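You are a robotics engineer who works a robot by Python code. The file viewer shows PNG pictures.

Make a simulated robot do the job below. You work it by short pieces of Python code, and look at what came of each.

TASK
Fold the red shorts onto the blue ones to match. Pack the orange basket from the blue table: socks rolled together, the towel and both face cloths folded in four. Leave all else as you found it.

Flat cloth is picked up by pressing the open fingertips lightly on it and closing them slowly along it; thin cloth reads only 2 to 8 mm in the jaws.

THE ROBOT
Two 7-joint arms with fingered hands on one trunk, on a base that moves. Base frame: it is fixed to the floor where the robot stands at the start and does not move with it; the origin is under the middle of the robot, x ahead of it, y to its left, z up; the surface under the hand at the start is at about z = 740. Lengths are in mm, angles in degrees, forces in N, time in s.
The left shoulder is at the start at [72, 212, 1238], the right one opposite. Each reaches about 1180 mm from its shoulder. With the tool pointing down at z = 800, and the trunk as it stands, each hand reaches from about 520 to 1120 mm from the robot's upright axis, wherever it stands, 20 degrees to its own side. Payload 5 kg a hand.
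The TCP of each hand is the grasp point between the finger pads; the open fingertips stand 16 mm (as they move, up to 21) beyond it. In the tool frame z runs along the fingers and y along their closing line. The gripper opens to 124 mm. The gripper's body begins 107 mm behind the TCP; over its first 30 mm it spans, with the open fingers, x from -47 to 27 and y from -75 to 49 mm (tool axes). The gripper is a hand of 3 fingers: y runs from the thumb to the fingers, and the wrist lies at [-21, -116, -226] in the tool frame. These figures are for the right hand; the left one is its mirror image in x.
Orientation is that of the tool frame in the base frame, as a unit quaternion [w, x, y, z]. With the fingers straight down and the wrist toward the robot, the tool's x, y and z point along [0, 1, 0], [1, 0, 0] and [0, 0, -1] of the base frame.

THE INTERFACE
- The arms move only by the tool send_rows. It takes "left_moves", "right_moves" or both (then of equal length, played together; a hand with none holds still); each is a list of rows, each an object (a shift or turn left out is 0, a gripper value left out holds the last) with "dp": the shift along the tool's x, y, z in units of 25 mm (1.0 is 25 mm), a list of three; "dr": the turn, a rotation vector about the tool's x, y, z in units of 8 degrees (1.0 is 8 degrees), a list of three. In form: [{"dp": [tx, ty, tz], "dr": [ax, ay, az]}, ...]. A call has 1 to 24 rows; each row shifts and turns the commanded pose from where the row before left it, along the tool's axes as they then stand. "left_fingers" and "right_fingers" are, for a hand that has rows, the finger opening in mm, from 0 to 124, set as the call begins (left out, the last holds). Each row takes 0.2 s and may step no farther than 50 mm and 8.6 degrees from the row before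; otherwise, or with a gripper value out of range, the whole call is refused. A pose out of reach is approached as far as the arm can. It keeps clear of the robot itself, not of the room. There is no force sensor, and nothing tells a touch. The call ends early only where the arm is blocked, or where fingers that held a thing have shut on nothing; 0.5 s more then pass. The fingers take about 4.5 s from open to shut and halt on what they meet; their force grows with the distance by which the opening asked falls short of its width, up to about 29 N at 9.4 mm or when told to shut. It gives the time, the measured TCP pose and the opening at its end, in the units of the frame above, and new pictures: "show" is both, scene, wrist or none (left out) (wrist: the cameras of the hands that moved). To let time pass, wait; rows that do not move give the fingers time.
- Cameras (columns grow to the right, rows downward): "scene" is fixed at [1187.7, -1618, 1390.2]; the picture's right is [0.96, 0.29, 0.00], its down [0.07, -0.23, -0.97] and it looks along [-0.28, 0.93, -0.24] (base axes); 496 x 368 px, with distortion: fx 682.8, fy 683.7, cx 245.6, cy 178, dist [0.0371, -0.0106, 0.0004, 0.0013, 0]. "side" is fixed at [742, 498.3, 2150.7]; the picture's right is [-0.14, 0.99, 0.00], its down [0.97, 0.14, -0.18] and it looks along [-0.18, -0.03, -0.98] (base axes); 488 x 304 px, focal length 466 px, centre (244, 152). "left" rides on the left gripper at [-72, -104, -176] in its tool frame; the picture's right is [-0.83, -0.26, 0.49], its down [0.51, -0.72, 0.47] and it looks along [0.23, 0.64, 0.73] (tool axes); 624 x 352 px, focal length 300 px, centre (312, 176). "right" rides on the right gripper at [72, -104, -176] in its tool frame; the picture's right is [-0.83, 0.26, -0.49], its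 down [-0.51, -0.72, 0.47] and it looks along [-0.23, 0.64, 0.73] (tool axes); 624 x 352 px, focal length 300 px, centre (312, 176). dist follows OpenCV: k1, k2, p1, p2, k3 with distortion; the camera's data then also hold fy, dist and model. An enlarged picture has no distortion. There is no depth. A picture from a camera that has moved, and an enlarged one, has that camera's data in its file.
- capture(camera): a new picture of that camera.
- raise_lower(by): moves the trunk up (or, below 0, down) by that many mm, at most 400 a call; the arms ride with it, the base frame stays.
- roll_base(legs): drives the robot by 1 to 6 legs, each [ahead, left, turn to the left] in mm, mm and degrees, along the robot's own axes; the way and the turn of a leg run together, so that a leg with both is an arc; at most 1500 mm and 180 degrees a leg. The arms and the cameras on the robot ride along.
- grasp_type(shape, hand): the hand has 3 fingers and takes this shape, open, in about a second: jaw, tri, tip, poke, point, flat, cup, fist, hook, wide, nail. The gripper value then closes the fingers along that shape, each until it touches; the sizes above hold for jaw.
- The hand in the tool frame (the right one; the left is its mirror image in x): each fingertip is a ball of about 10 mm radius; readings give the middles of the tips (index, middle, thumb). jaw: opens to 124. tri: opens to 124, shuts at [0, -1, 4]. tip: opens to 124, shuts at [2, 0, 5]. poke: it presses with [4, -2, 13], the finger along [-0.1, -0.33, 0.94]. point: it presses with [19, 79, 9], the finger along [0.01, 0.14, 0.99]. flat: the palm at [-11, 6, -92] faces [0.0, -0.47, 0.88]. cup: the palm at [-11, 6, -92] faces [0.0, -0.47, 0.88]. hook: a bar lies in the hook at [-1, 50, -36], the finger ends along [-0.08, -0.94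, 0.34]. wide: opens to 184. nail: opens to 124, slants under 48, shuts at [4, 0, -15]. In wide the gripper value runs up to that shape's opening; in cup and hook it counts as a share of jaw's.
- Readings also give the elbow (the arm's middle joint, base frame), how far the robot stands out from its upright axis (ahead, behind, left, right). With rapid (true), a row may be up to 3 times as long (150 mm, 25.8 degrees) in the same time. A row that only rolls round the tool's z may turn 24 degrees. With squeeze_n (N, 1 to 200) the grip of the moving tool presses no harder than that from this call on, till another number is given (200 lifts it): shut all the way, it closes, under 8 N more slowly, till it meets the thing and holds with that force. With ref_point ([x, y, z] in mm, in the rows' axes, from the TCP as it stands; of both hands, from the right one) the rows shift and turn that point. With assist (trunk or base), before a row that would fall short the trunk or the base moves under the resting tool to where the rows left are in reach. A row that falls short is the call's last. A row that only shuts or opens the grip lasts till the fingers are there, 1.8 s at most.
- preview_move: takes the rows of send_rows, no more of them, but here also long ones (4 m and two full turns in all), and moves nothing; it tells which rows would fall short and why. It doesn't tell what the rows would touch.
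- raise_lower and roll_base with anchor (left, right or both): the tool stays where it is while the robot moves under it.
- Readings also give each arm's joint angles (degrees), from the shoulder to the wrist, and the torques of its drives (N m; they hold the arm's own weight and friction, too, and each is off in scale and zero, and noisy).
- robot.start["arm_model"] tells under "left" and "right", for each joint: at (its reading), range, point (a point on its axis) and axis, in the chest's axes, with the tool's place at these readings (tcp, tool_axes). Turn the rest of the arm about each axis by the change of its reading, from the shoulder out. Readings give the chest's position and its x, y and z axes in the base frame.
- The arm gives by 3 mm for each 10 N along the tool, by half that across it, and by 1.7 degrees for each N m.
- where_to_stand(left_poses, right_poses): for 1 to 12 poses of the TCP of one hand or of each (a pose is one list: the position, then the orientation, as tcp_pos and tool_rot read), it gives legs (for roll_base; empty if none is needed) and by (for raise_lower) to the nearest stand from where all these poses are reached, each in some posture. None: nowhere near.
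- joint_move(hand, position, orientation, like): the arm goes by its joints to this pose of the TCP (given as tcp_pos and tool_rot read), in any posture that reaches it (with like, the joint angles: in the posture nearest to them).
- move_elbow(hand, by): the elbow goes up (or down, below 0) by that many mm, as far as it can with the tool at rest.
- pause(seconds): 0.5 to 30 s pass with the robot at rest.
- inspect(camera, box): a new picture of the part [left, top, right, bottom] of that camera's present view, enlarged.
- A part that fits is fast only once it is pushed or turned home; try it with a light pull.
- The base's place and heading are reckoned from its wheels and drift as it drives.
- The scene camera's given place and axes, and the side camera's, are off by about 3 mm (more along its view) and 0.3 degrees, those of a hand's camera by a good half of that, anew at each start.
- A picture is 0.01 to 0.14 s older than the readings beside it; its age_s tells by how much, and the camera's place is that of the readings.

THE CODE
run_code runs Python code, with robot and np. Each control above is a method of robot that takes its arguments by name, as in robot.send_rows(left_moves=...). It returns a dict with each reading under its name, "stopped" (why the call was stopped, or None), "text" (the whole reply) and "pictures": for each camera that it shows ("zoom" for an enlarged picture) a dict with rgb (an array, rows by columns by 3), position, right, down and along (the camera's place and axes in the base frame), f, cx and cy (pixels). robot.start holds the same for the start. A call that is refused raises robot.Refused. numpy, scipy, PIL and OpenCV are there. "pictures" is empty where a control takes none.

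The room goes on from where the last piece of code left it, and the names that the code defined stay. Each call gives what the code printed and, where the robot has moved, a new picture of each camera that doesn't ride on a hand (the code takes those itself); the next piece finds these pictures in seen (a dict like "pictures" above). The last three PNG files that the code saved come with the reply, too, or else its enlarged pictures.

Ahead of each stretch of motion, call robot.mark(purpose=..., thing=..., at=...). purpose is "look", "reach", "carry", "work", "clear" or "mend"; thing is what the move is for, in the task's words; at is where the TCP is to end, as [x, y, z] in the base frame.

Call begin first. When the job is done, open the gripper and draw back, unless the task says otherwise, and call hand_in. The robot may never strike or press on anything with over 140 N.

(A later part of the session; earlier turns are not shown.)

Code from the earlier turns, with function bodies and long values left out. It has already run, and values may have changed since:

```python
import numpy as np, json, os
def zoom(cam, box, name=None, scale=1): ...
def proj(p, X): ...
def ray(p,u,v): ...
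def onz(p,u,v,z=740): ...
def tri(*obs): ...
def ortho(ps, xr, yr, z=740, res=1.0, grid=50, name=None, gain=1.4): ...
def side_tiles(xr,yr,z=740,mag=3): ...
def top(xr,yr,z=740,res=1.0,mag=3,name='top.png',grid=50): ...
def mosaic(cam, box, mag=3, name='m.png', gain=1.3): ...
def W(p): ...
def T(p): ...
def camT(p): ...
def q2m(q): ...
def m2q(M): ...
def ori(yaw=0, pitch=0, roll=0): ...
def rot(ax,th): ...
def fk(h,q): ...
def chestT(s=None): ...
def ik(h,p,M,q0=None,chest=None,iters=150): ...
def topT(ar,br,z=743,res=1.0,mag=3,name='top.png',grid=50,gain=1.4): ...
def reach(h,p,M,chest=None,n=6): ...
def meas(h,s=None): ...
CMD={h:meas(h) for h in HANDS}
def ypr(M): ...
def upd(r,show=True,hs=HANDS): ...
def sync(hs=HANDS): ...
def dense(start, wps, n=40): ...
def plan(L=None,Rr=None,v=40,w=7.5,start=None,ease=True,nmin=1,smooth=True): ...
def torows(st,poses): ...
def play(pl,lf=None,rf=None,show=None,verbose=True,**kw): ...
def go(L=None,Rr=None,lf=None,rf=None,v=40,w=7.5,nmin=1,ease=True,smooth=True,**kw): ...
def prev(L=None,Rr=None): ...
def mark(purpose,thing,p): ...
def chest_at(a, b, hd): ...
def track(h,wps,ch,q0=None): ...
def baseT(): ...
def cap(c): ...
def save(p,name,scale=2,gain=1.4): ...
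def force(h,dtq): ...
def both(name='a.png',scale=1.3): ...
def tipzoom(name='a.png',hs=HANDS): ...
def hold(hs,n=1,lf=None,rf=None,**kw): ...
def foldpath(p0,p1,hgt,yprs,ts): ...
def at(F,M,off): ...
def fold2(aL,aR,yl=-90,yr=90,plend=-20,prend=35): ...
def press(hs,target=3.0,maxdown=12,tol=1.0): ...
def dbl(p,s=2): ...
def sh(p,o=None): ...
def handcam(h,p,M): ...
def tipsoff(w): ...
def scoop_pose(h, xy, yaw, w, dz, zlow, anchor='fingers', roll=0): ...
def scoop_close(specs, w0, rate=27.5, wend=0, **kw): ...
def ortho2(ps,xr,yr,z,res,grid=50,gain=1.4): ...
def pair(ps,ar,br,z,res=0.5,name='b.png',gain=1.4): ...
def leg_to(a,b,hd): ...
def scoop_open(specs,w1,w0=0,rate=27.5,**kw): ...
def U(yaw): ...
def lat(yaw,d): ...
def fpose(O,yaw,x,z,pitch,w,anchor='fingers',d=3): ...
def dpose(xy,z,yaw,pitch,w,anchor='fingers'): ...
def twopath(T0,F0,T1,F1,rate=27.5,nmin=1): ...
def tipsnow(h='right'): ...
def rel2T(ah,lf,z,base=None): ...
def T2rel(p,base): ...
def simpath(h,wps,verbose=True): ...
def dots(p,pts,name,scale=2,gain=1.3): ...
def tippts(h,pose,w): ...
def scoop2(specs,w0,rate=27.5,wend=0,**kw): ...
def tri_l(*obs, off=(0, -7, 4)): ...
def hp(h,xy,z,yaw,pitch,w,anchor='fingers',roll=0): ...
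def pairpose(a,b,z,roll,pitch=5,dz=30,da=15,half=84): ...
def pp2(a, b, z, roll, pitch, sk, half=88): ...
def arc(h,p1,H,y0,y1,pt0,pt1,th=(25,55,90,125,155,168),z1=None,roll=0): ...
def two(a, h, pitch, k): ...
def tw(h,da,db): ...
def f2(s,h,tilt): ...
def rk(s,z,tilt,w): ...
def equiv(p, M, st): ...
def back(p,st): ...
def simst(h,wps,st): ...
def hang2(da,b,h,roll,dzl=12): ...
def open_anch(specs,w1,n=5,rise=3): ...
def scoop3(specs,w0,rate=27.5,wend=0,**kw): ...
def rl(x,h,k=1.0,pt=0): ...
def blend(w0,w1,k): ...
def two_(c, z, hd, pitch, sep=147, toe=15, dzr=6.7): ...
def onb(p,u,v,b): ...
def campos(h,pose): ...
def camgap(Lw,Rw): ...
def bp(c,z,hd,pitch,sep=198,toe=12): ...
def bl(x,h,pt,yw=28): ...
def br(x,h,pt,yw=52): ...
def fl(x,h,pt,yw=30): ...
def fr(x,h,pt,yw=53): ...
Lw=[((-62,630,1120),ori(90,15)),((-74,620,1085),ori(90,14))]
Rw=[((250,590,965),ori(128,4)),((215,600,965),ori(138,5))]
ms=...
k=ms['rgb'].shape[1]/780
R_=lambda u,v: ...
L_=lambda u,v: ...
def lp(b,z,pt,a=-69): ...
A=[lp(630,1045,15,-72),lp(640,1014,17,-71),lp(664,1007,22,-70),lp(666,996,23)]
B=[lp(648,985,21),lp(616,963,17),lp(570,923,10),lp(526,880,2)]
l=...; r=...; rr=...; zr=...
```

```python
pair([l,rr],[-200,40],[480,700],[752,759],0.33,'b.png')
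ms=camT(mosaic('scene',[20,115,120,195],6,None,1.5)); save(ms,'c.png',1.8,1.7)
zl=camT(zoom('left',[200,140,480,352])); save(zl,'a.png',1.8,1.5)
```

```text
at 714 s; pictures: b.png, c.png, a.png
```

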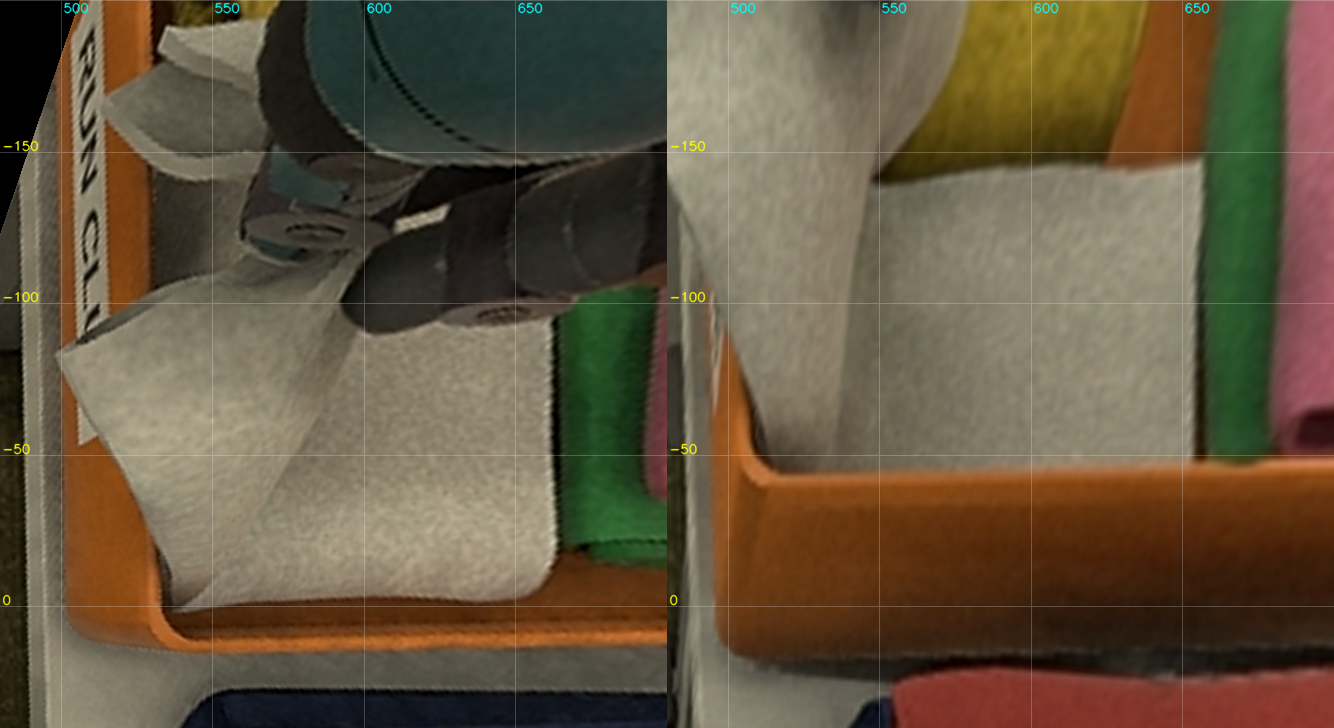

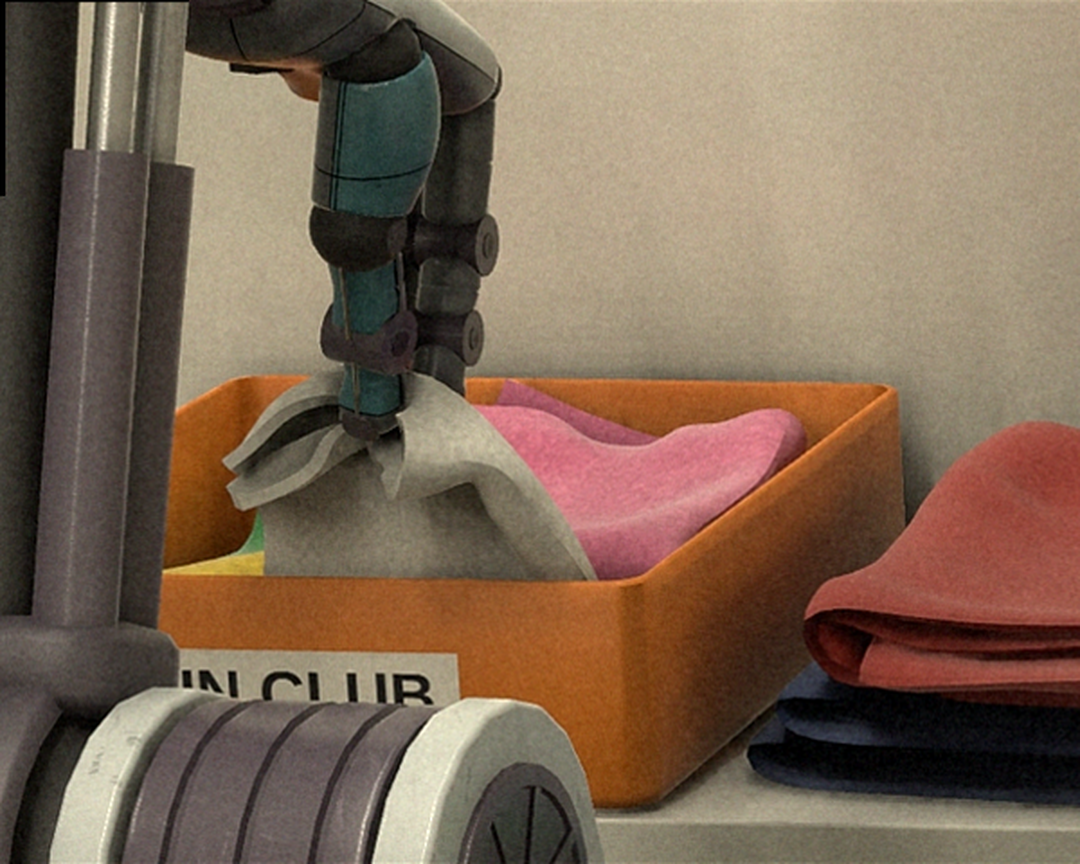

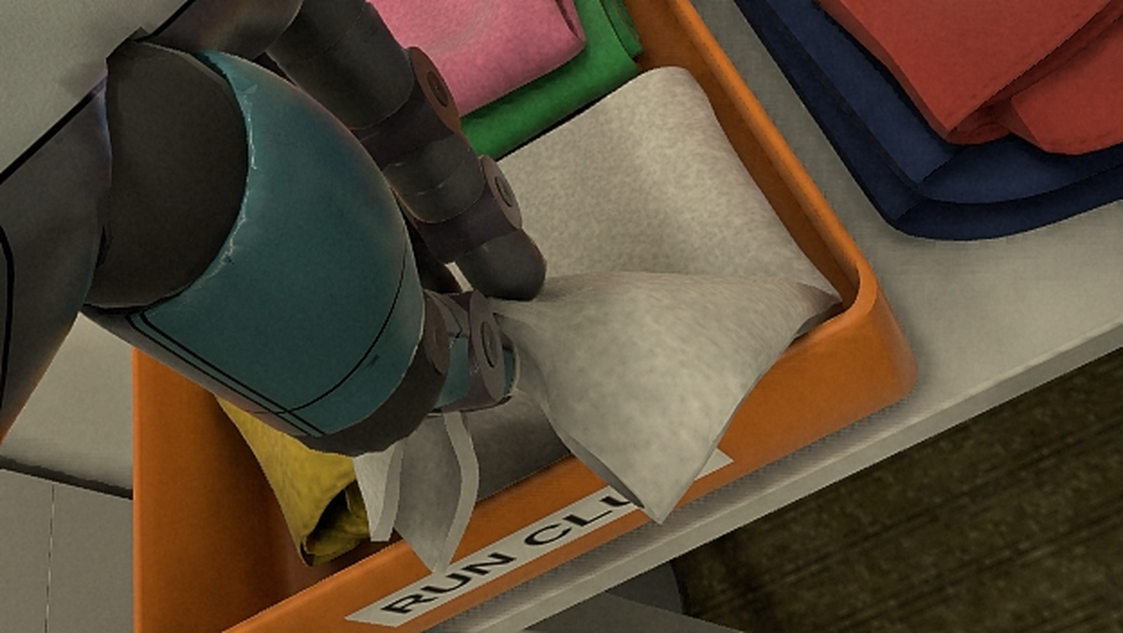

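```python
C=[lp(545,868,2,-67),lp(572,842,2,-66),lp(598,810,2,-66),lp(615,786,2,-67)]
r=go(L=C,v=16)
l,rr=both('a.png',1.5)
zr=camT(zoom('right',[70,0,290,150])); save(zr,'c.png',1.5,1.5)
pair([l],[-200,40],[480,700],[765],0.33,'b.png')
```

```text
L p=[-66.3 615.  786.3] ypr=[89.9  1.9 -0.1] err=[ 0.7 -0.   0.3] w=0.0 tips=[[-7.9, 3.6, 3.9], [17.8, 8.8, 4.9], [8.7, -14.4, 4.4]] elb=[-482.  313. 1105.]
t 715.9 stopped: None
at 716 s; pictures: scene, side, a.png, c.png, b.png
```

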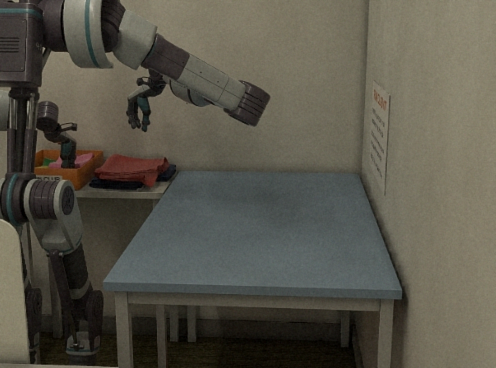

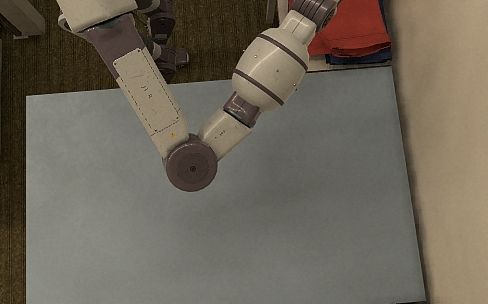

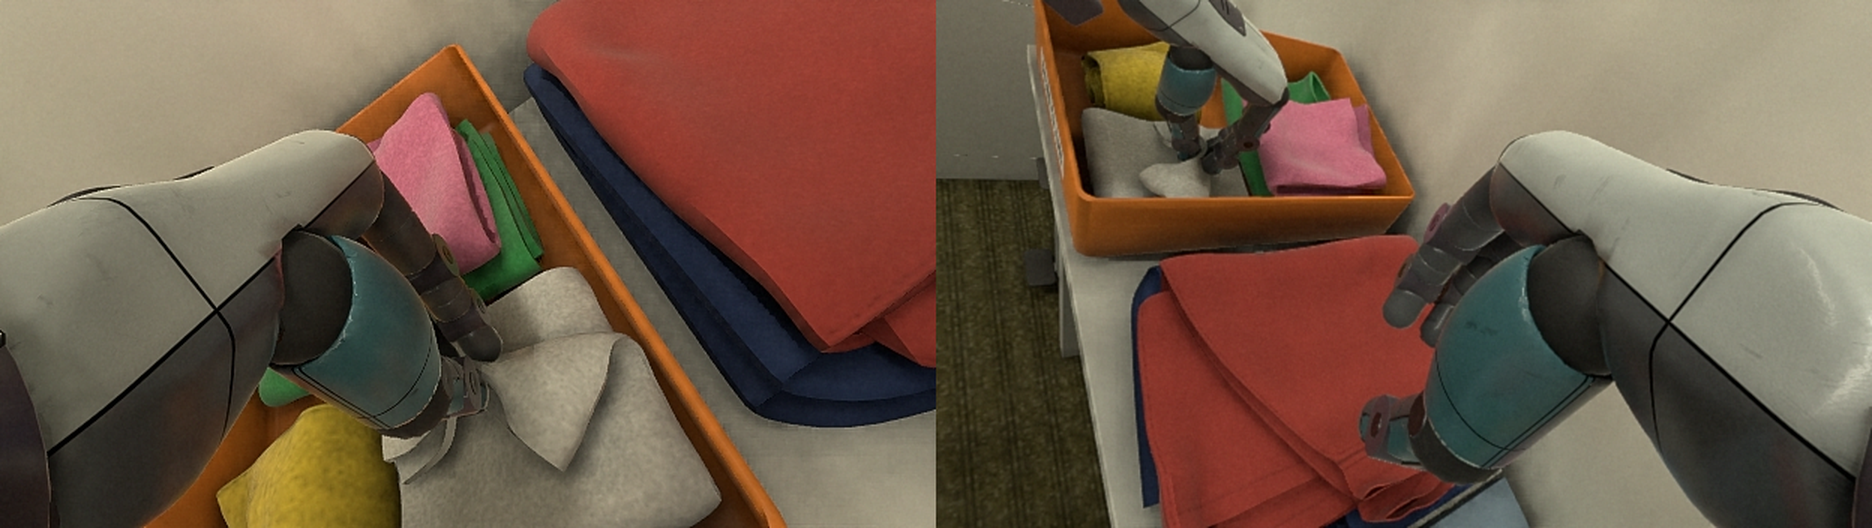

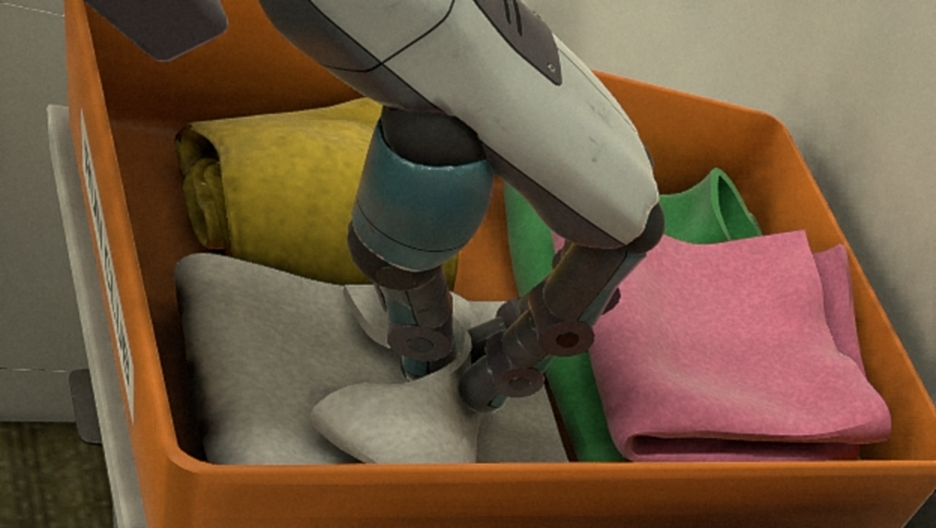

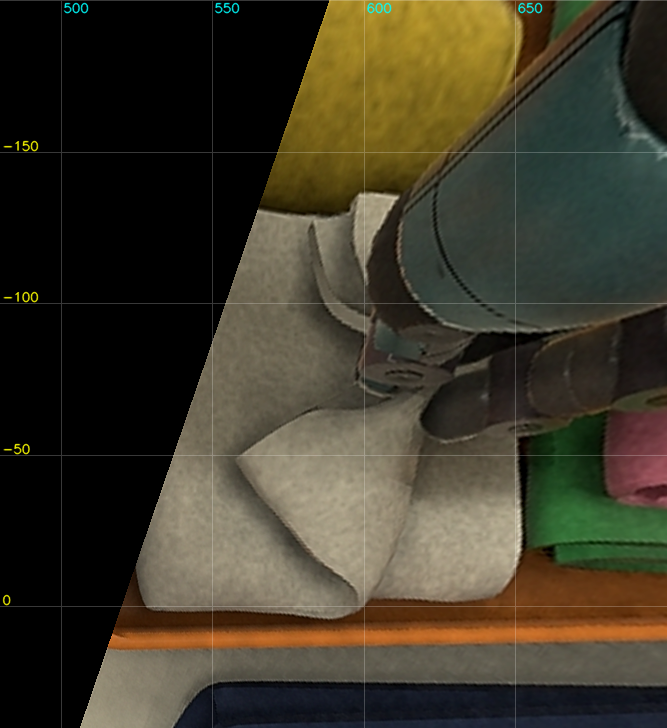

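```python
def th_(b,z,pt,w,a=-72): return at([a,b,z],ori(90,pt),tipsoff(w)[0])
mark('clear','beige face cloth',th_(562,782,24,40)[0])
r=go(L=[th_(592,786,10,14,-69),th_(574,787,18,30,-71),th_(560,784,25,40)],lf=40,nmin=8,v=10)
l,rr=both('a.png',1.5)
zr=camT(zoom('right',[70,0,290,150])); save(zr,'c.png',1.5,1.5)
pair([l],[-200,40],[480,700],[770],0.33,'b.png')
```

```text
L p=[-71.8 586.7 800.9] ypr=[89.8 25.   0.1] err=[0.2 0.1 0.6] w=41.5 tips=[[-8.6, 29.5, 4.8], [16.2, 30.0, 4.6], [-0.5, -30.1, 4.1]] elb=[-499.  256. 1076.]
t 718.0 stopped: None
at 718 s; pictures: scene, side, a.png, c.png, b.png
```

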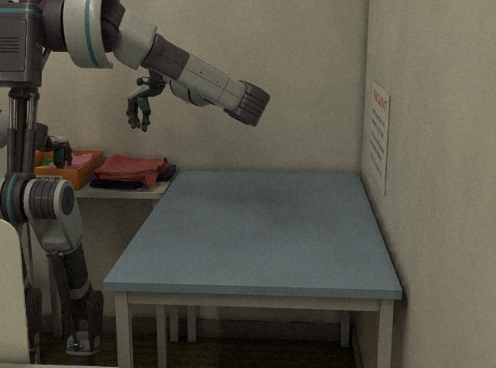

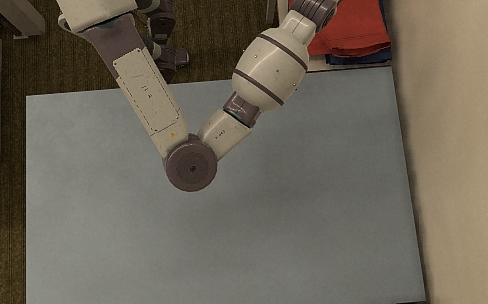

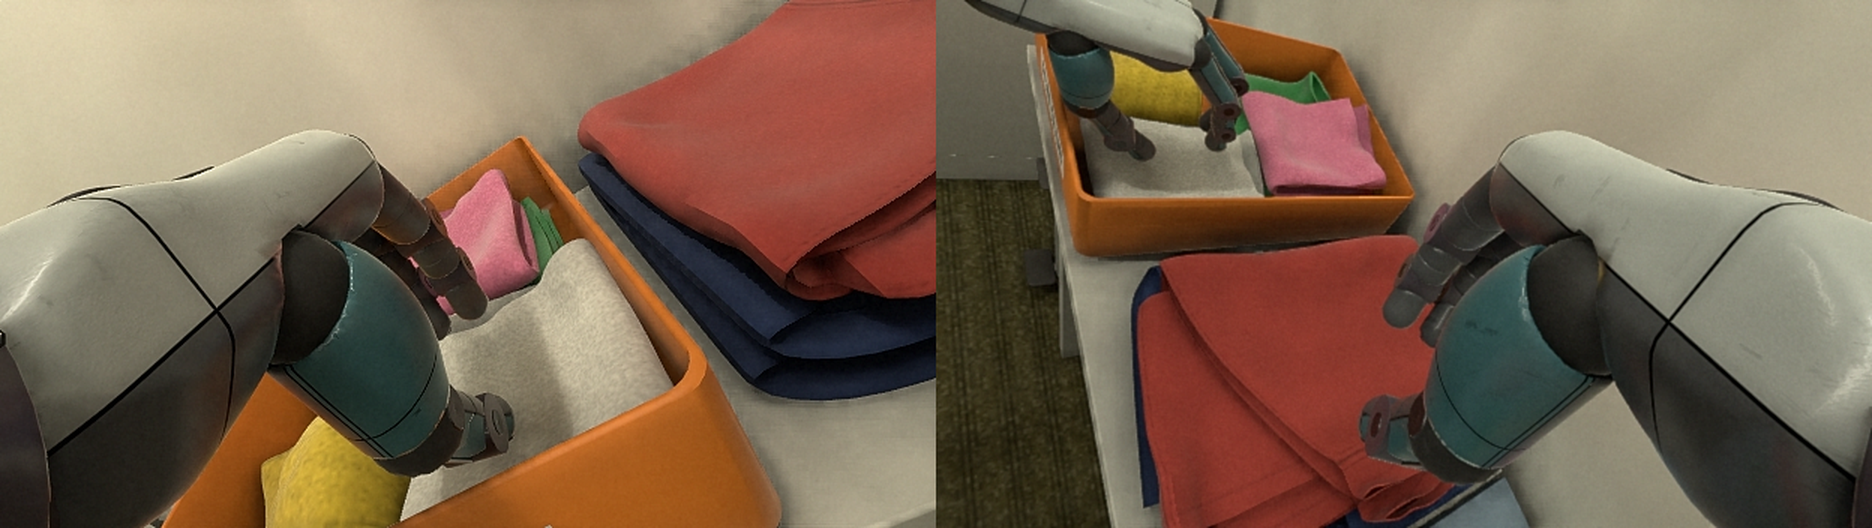

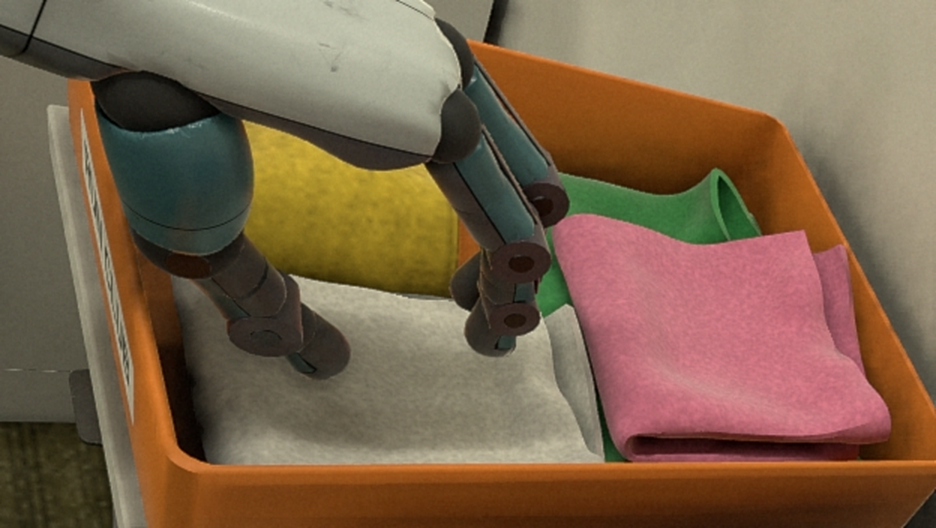

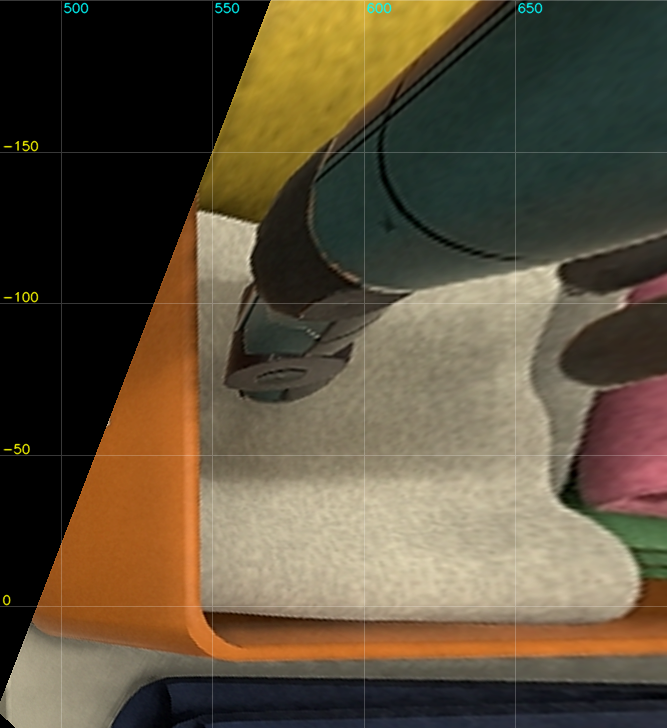

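```python
mark('clear','beige face cloth',(-150,560,980))
Lw=[((-72,596,835),ori(90,22)),((-95,590,905),ori(88,12)),((-150,560,980),ori(84,2))]
r=go(L=Lw,lf=60,v=30)
l,rr=both('a.png',1.5)
zr=camT(zoom('right',[60,0,340,170])); save(zr,'c.png',2,1.5)
zl=camT(zoom('left',[290,90,624,352])); save(zl,'b.png',2,1.3)
```

```text
L p=[-149.9  559.4  980.2] ypr=[84.  2. -0.] err=[ 0.1 -0.6  0.2] w=58.3 tips=[[-8.2, 39.4, 5.0], [15.2, 40.3, 4.8], [-0.3, -40.4, 4.2]] elb=[-580.  243. 1229.]
t 719.9 stopped: None
at 720 s; pictures: scene, side, a.png, c.png, b.png
```

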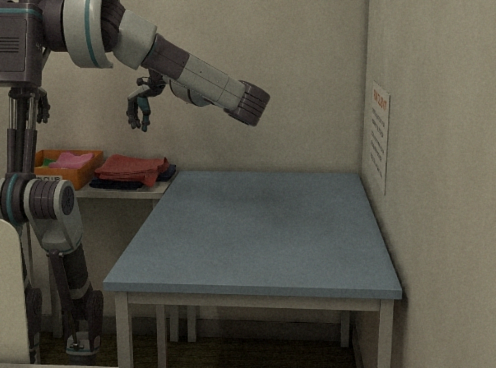

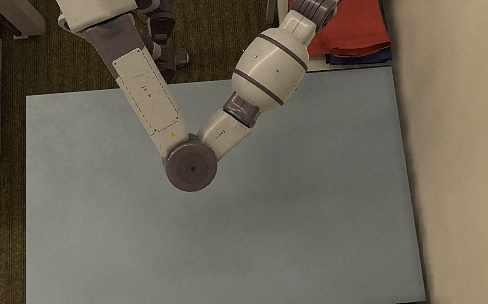

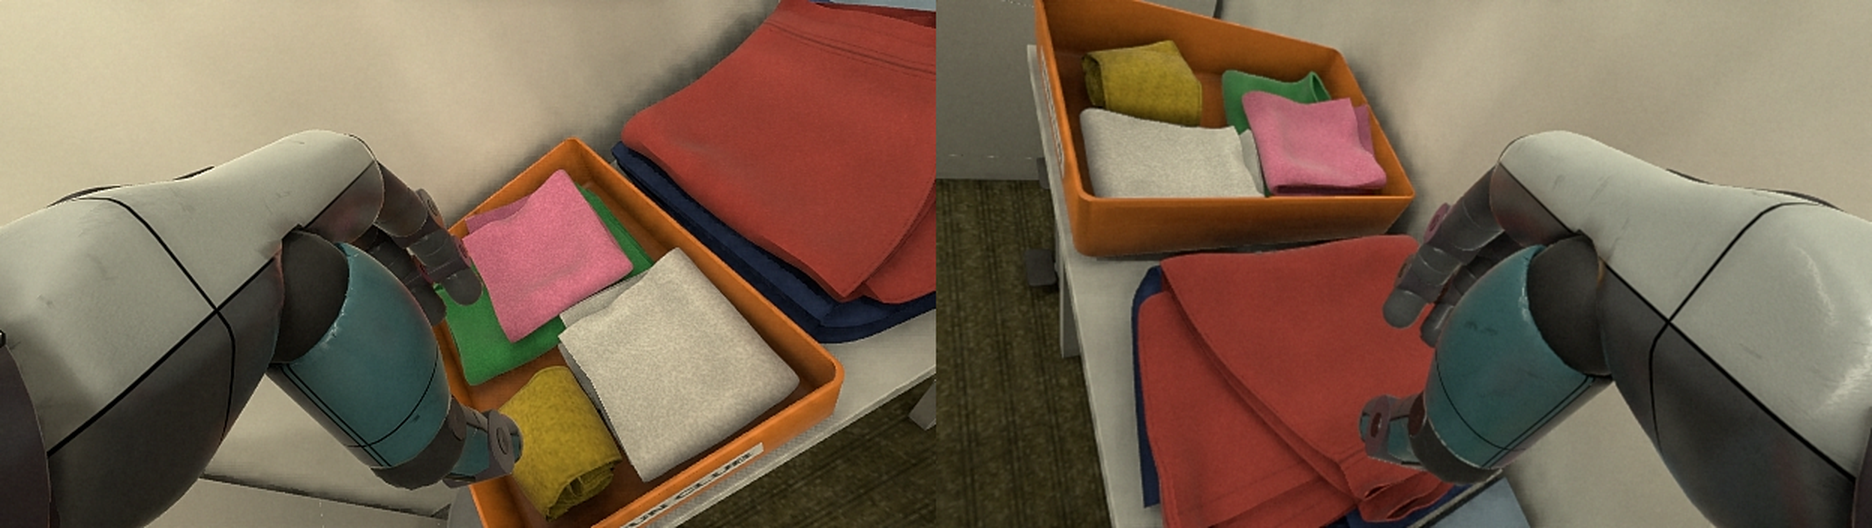

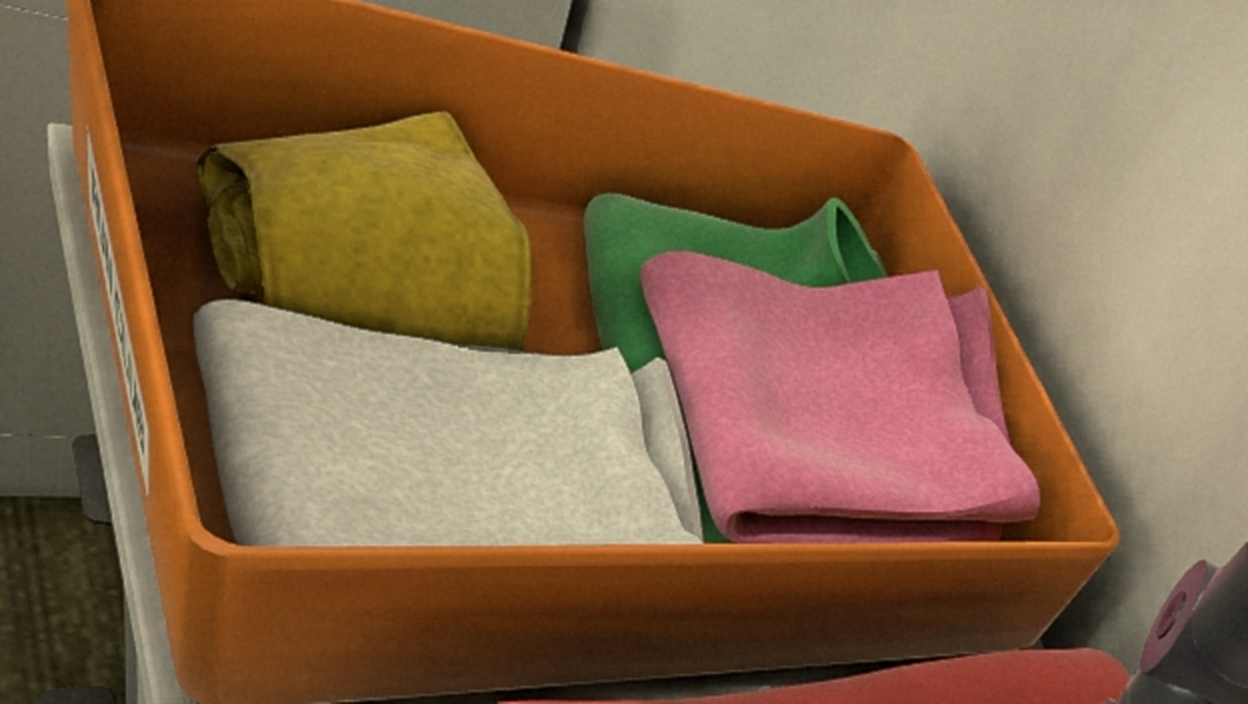

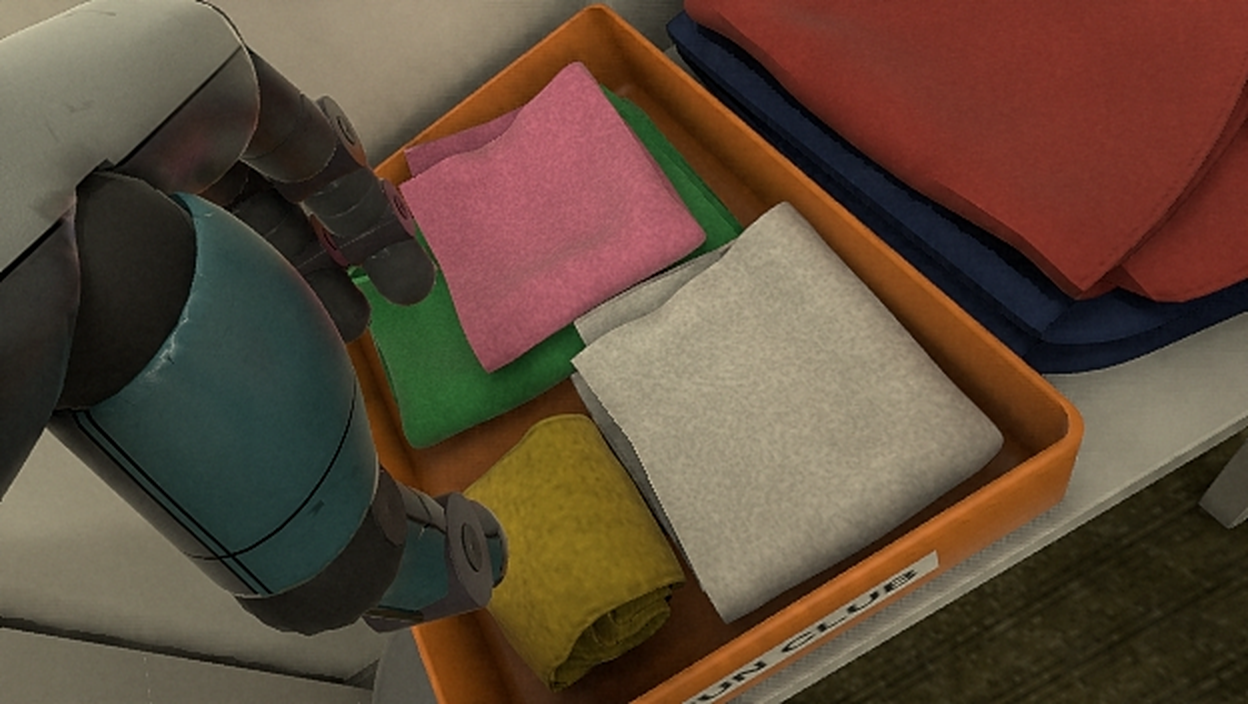

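```python
pair([l,rr],[20,380],[470,880],[815,822],0.6,'a.png')
sp=robot.start['pictures']; print(sp.keys())
s0=sp['scene']['rgb']; s1=cap('scene')['rgb']
im=np.vstack([s0[135:205,10:200],s1[135:205,10:200]]); save({'rgb':im},'b.png',6,1.6)
zl=camT(zoom('left',[390,0,624,240])); save(zl,'c.png',2,1.4)
```

```text
dict_keys(['scene', 'right', 'left', 'side'])
at 720 s; pictures: a.png, b.png, c.png
```

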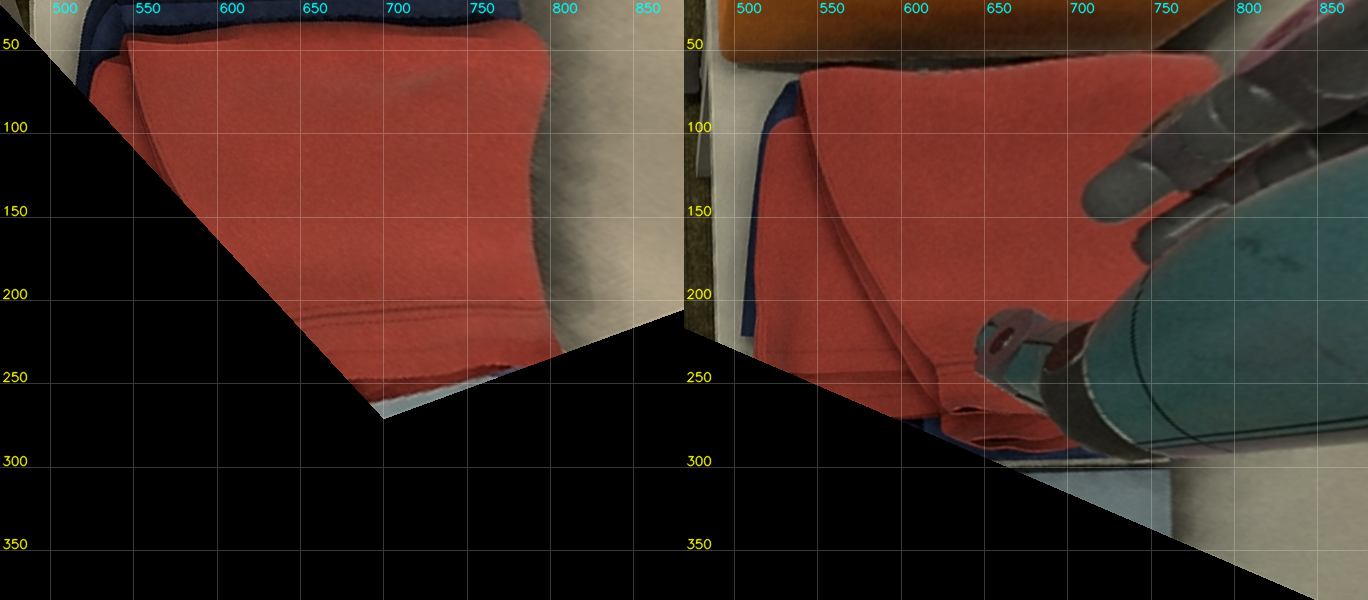

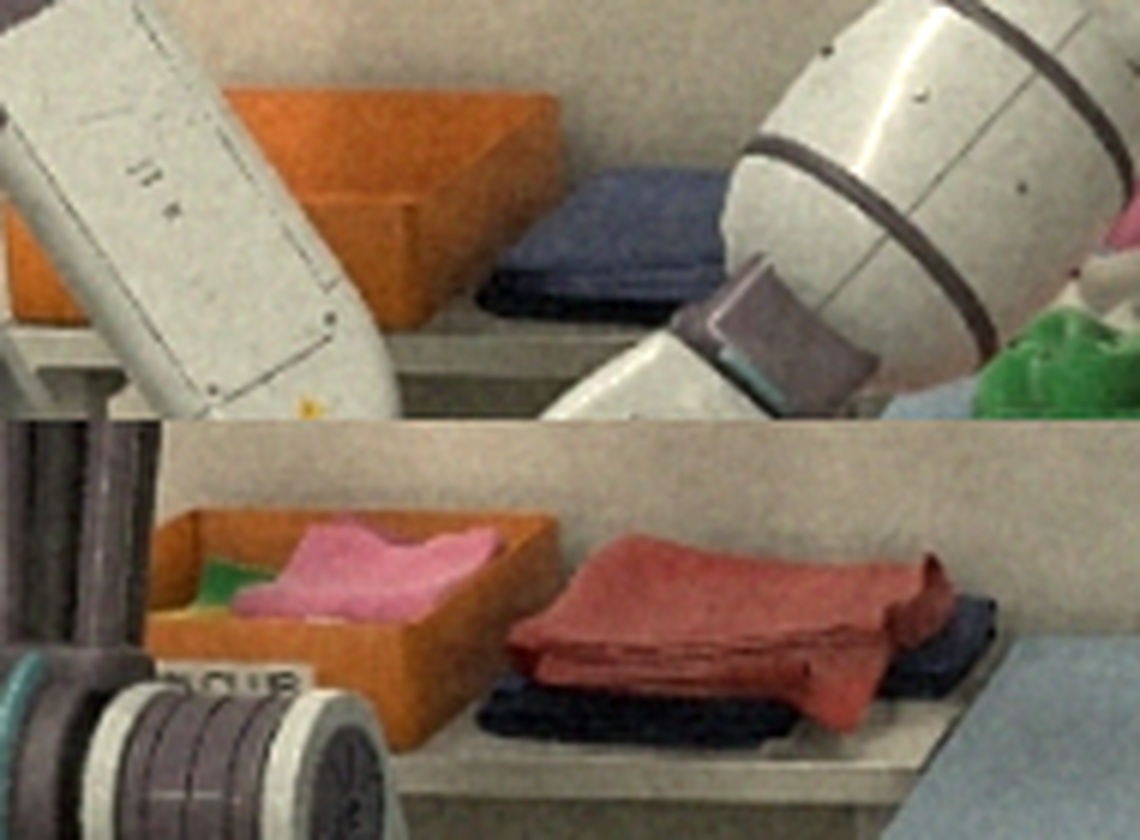

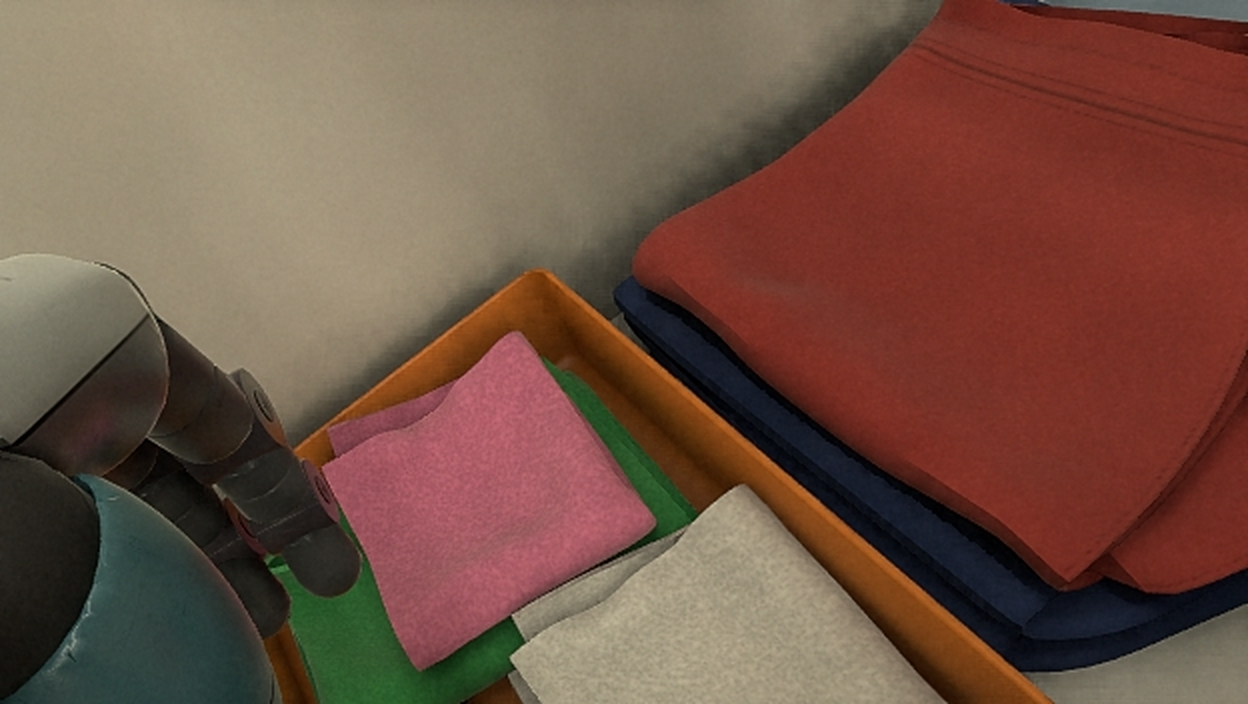

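```python
Lw=[((-165,520,1010),ori(86,0))]; Rw=[((300,520,1010),ori(110,0))]
r=prev(Lw,Rw)
if 'short' not in r['text']:
    mark('clear','orange basket',Lw[0][0])
    r=go(L=Lw,Rr=Rw,lf=75,rf=75,v=22,nmin=7)
    l,rr=both('a.png',1.5)
    ms=camT(mosaic('scene',[10,130,200,205],5,None,1.5)); save(ms,'c.png',1.5,1.7)
```

```text
every row is in reach
left fingertips at the last pose, as now bent (base frame): [[-276.0, 510.0, 1005.0], [-299.0, 507.0, 1005.0], [-271.0, 430.0, 1006.0]]
right fingertips at the last pose, as now bent (base frame): [[155.0, 592.0, 1005.0], [173.0, 606.0, 1005.0], [192.0, 550.0, 1007.0]]
L p=[-164.6  519.8 1009.4] ypr=[85.9  0.3 -0. ] err=[ 0.4 -0.2 -0.6] w=74.1 tips=[[-9.2, 46.6, 4.7], [15.9, 46.6, 4.0], [-0.2, -48.9, 4.2]] elb=[-596.  219. 1253.]
R p=[ 300.3  520.3 1010. ] ypr=[110.1  -0.   -0.1] err=[0.3 0.3 0. ] w=72.2 tips=[[8.4, 47.0, 5.3], [-15.8, 47.0, 4.9], [0.0, -48.7, 2.9]] elb=[ 707.  151. 1172.]
t 721.8 stopped: None
at 722 s; pictures: scene, side, a.png, c.png
```

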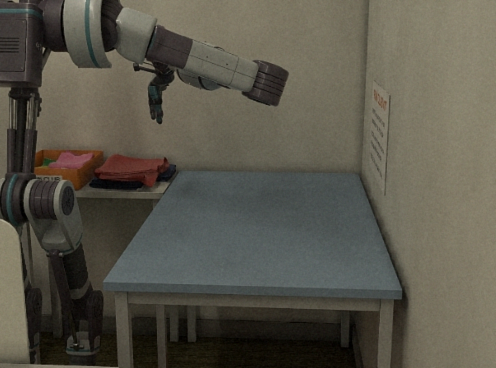

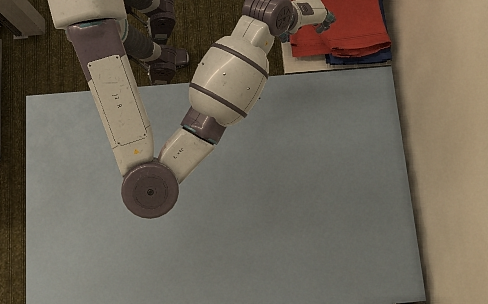

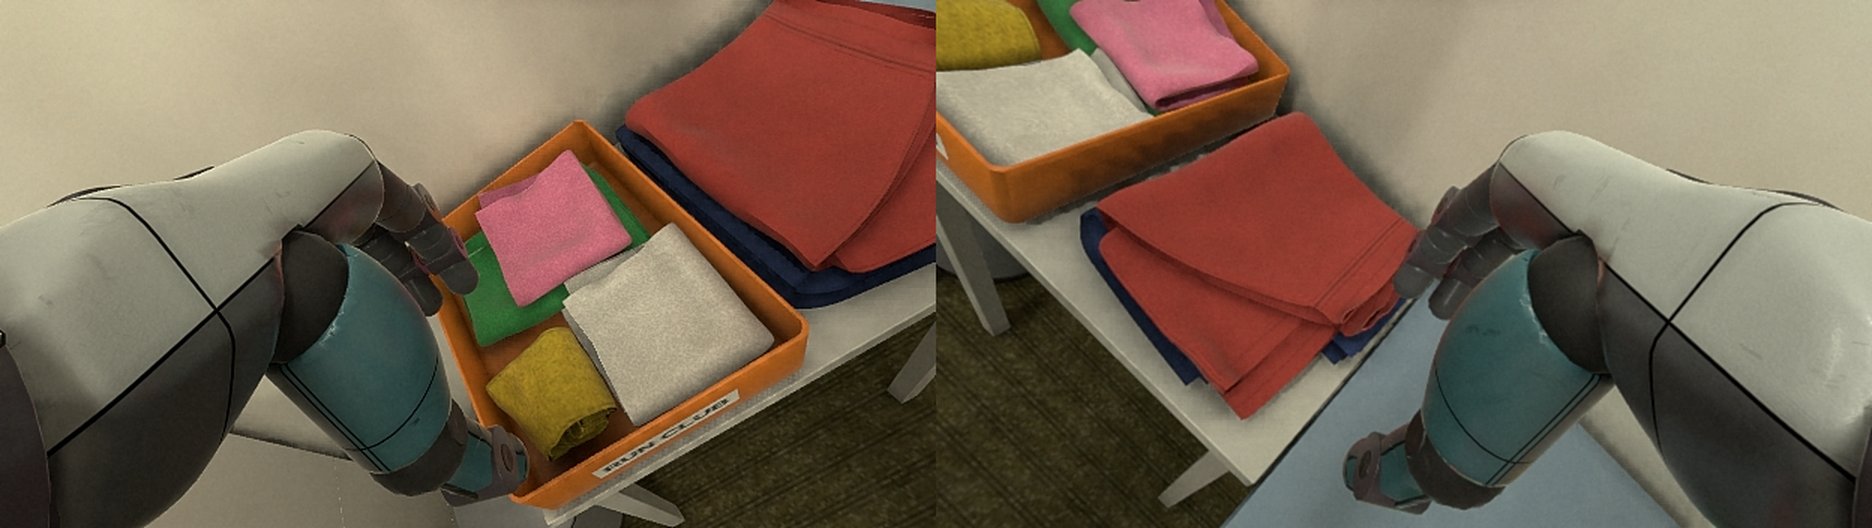

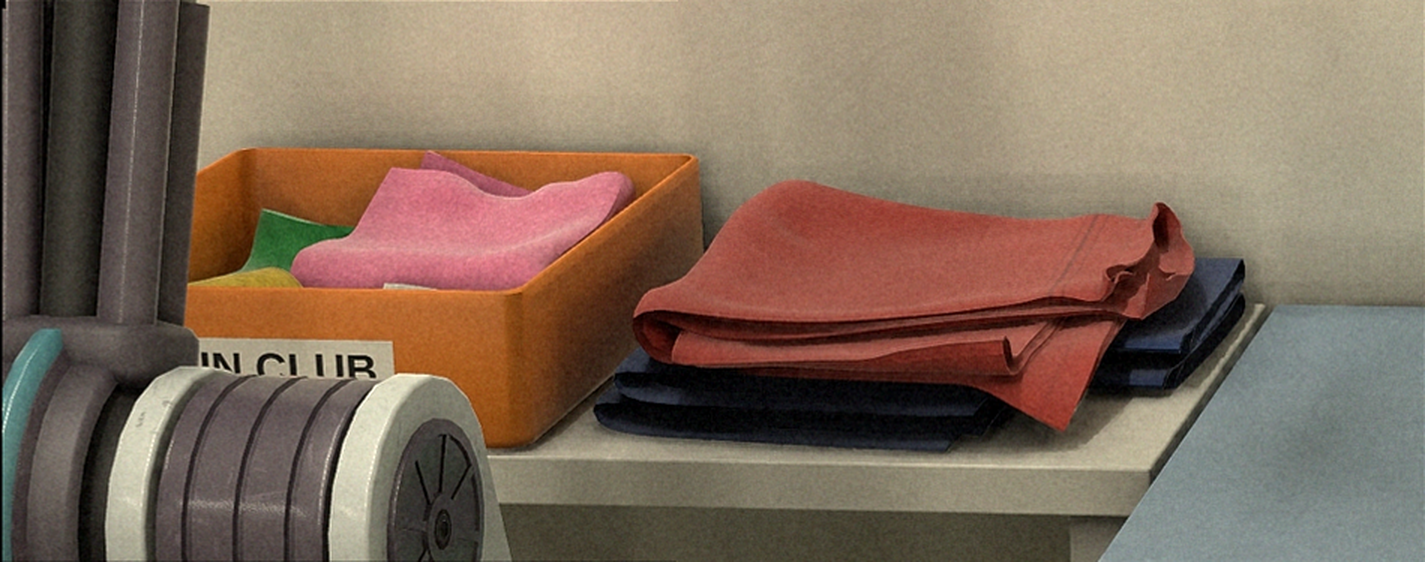

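Request:
hand_in()

```text
Handed in.
```

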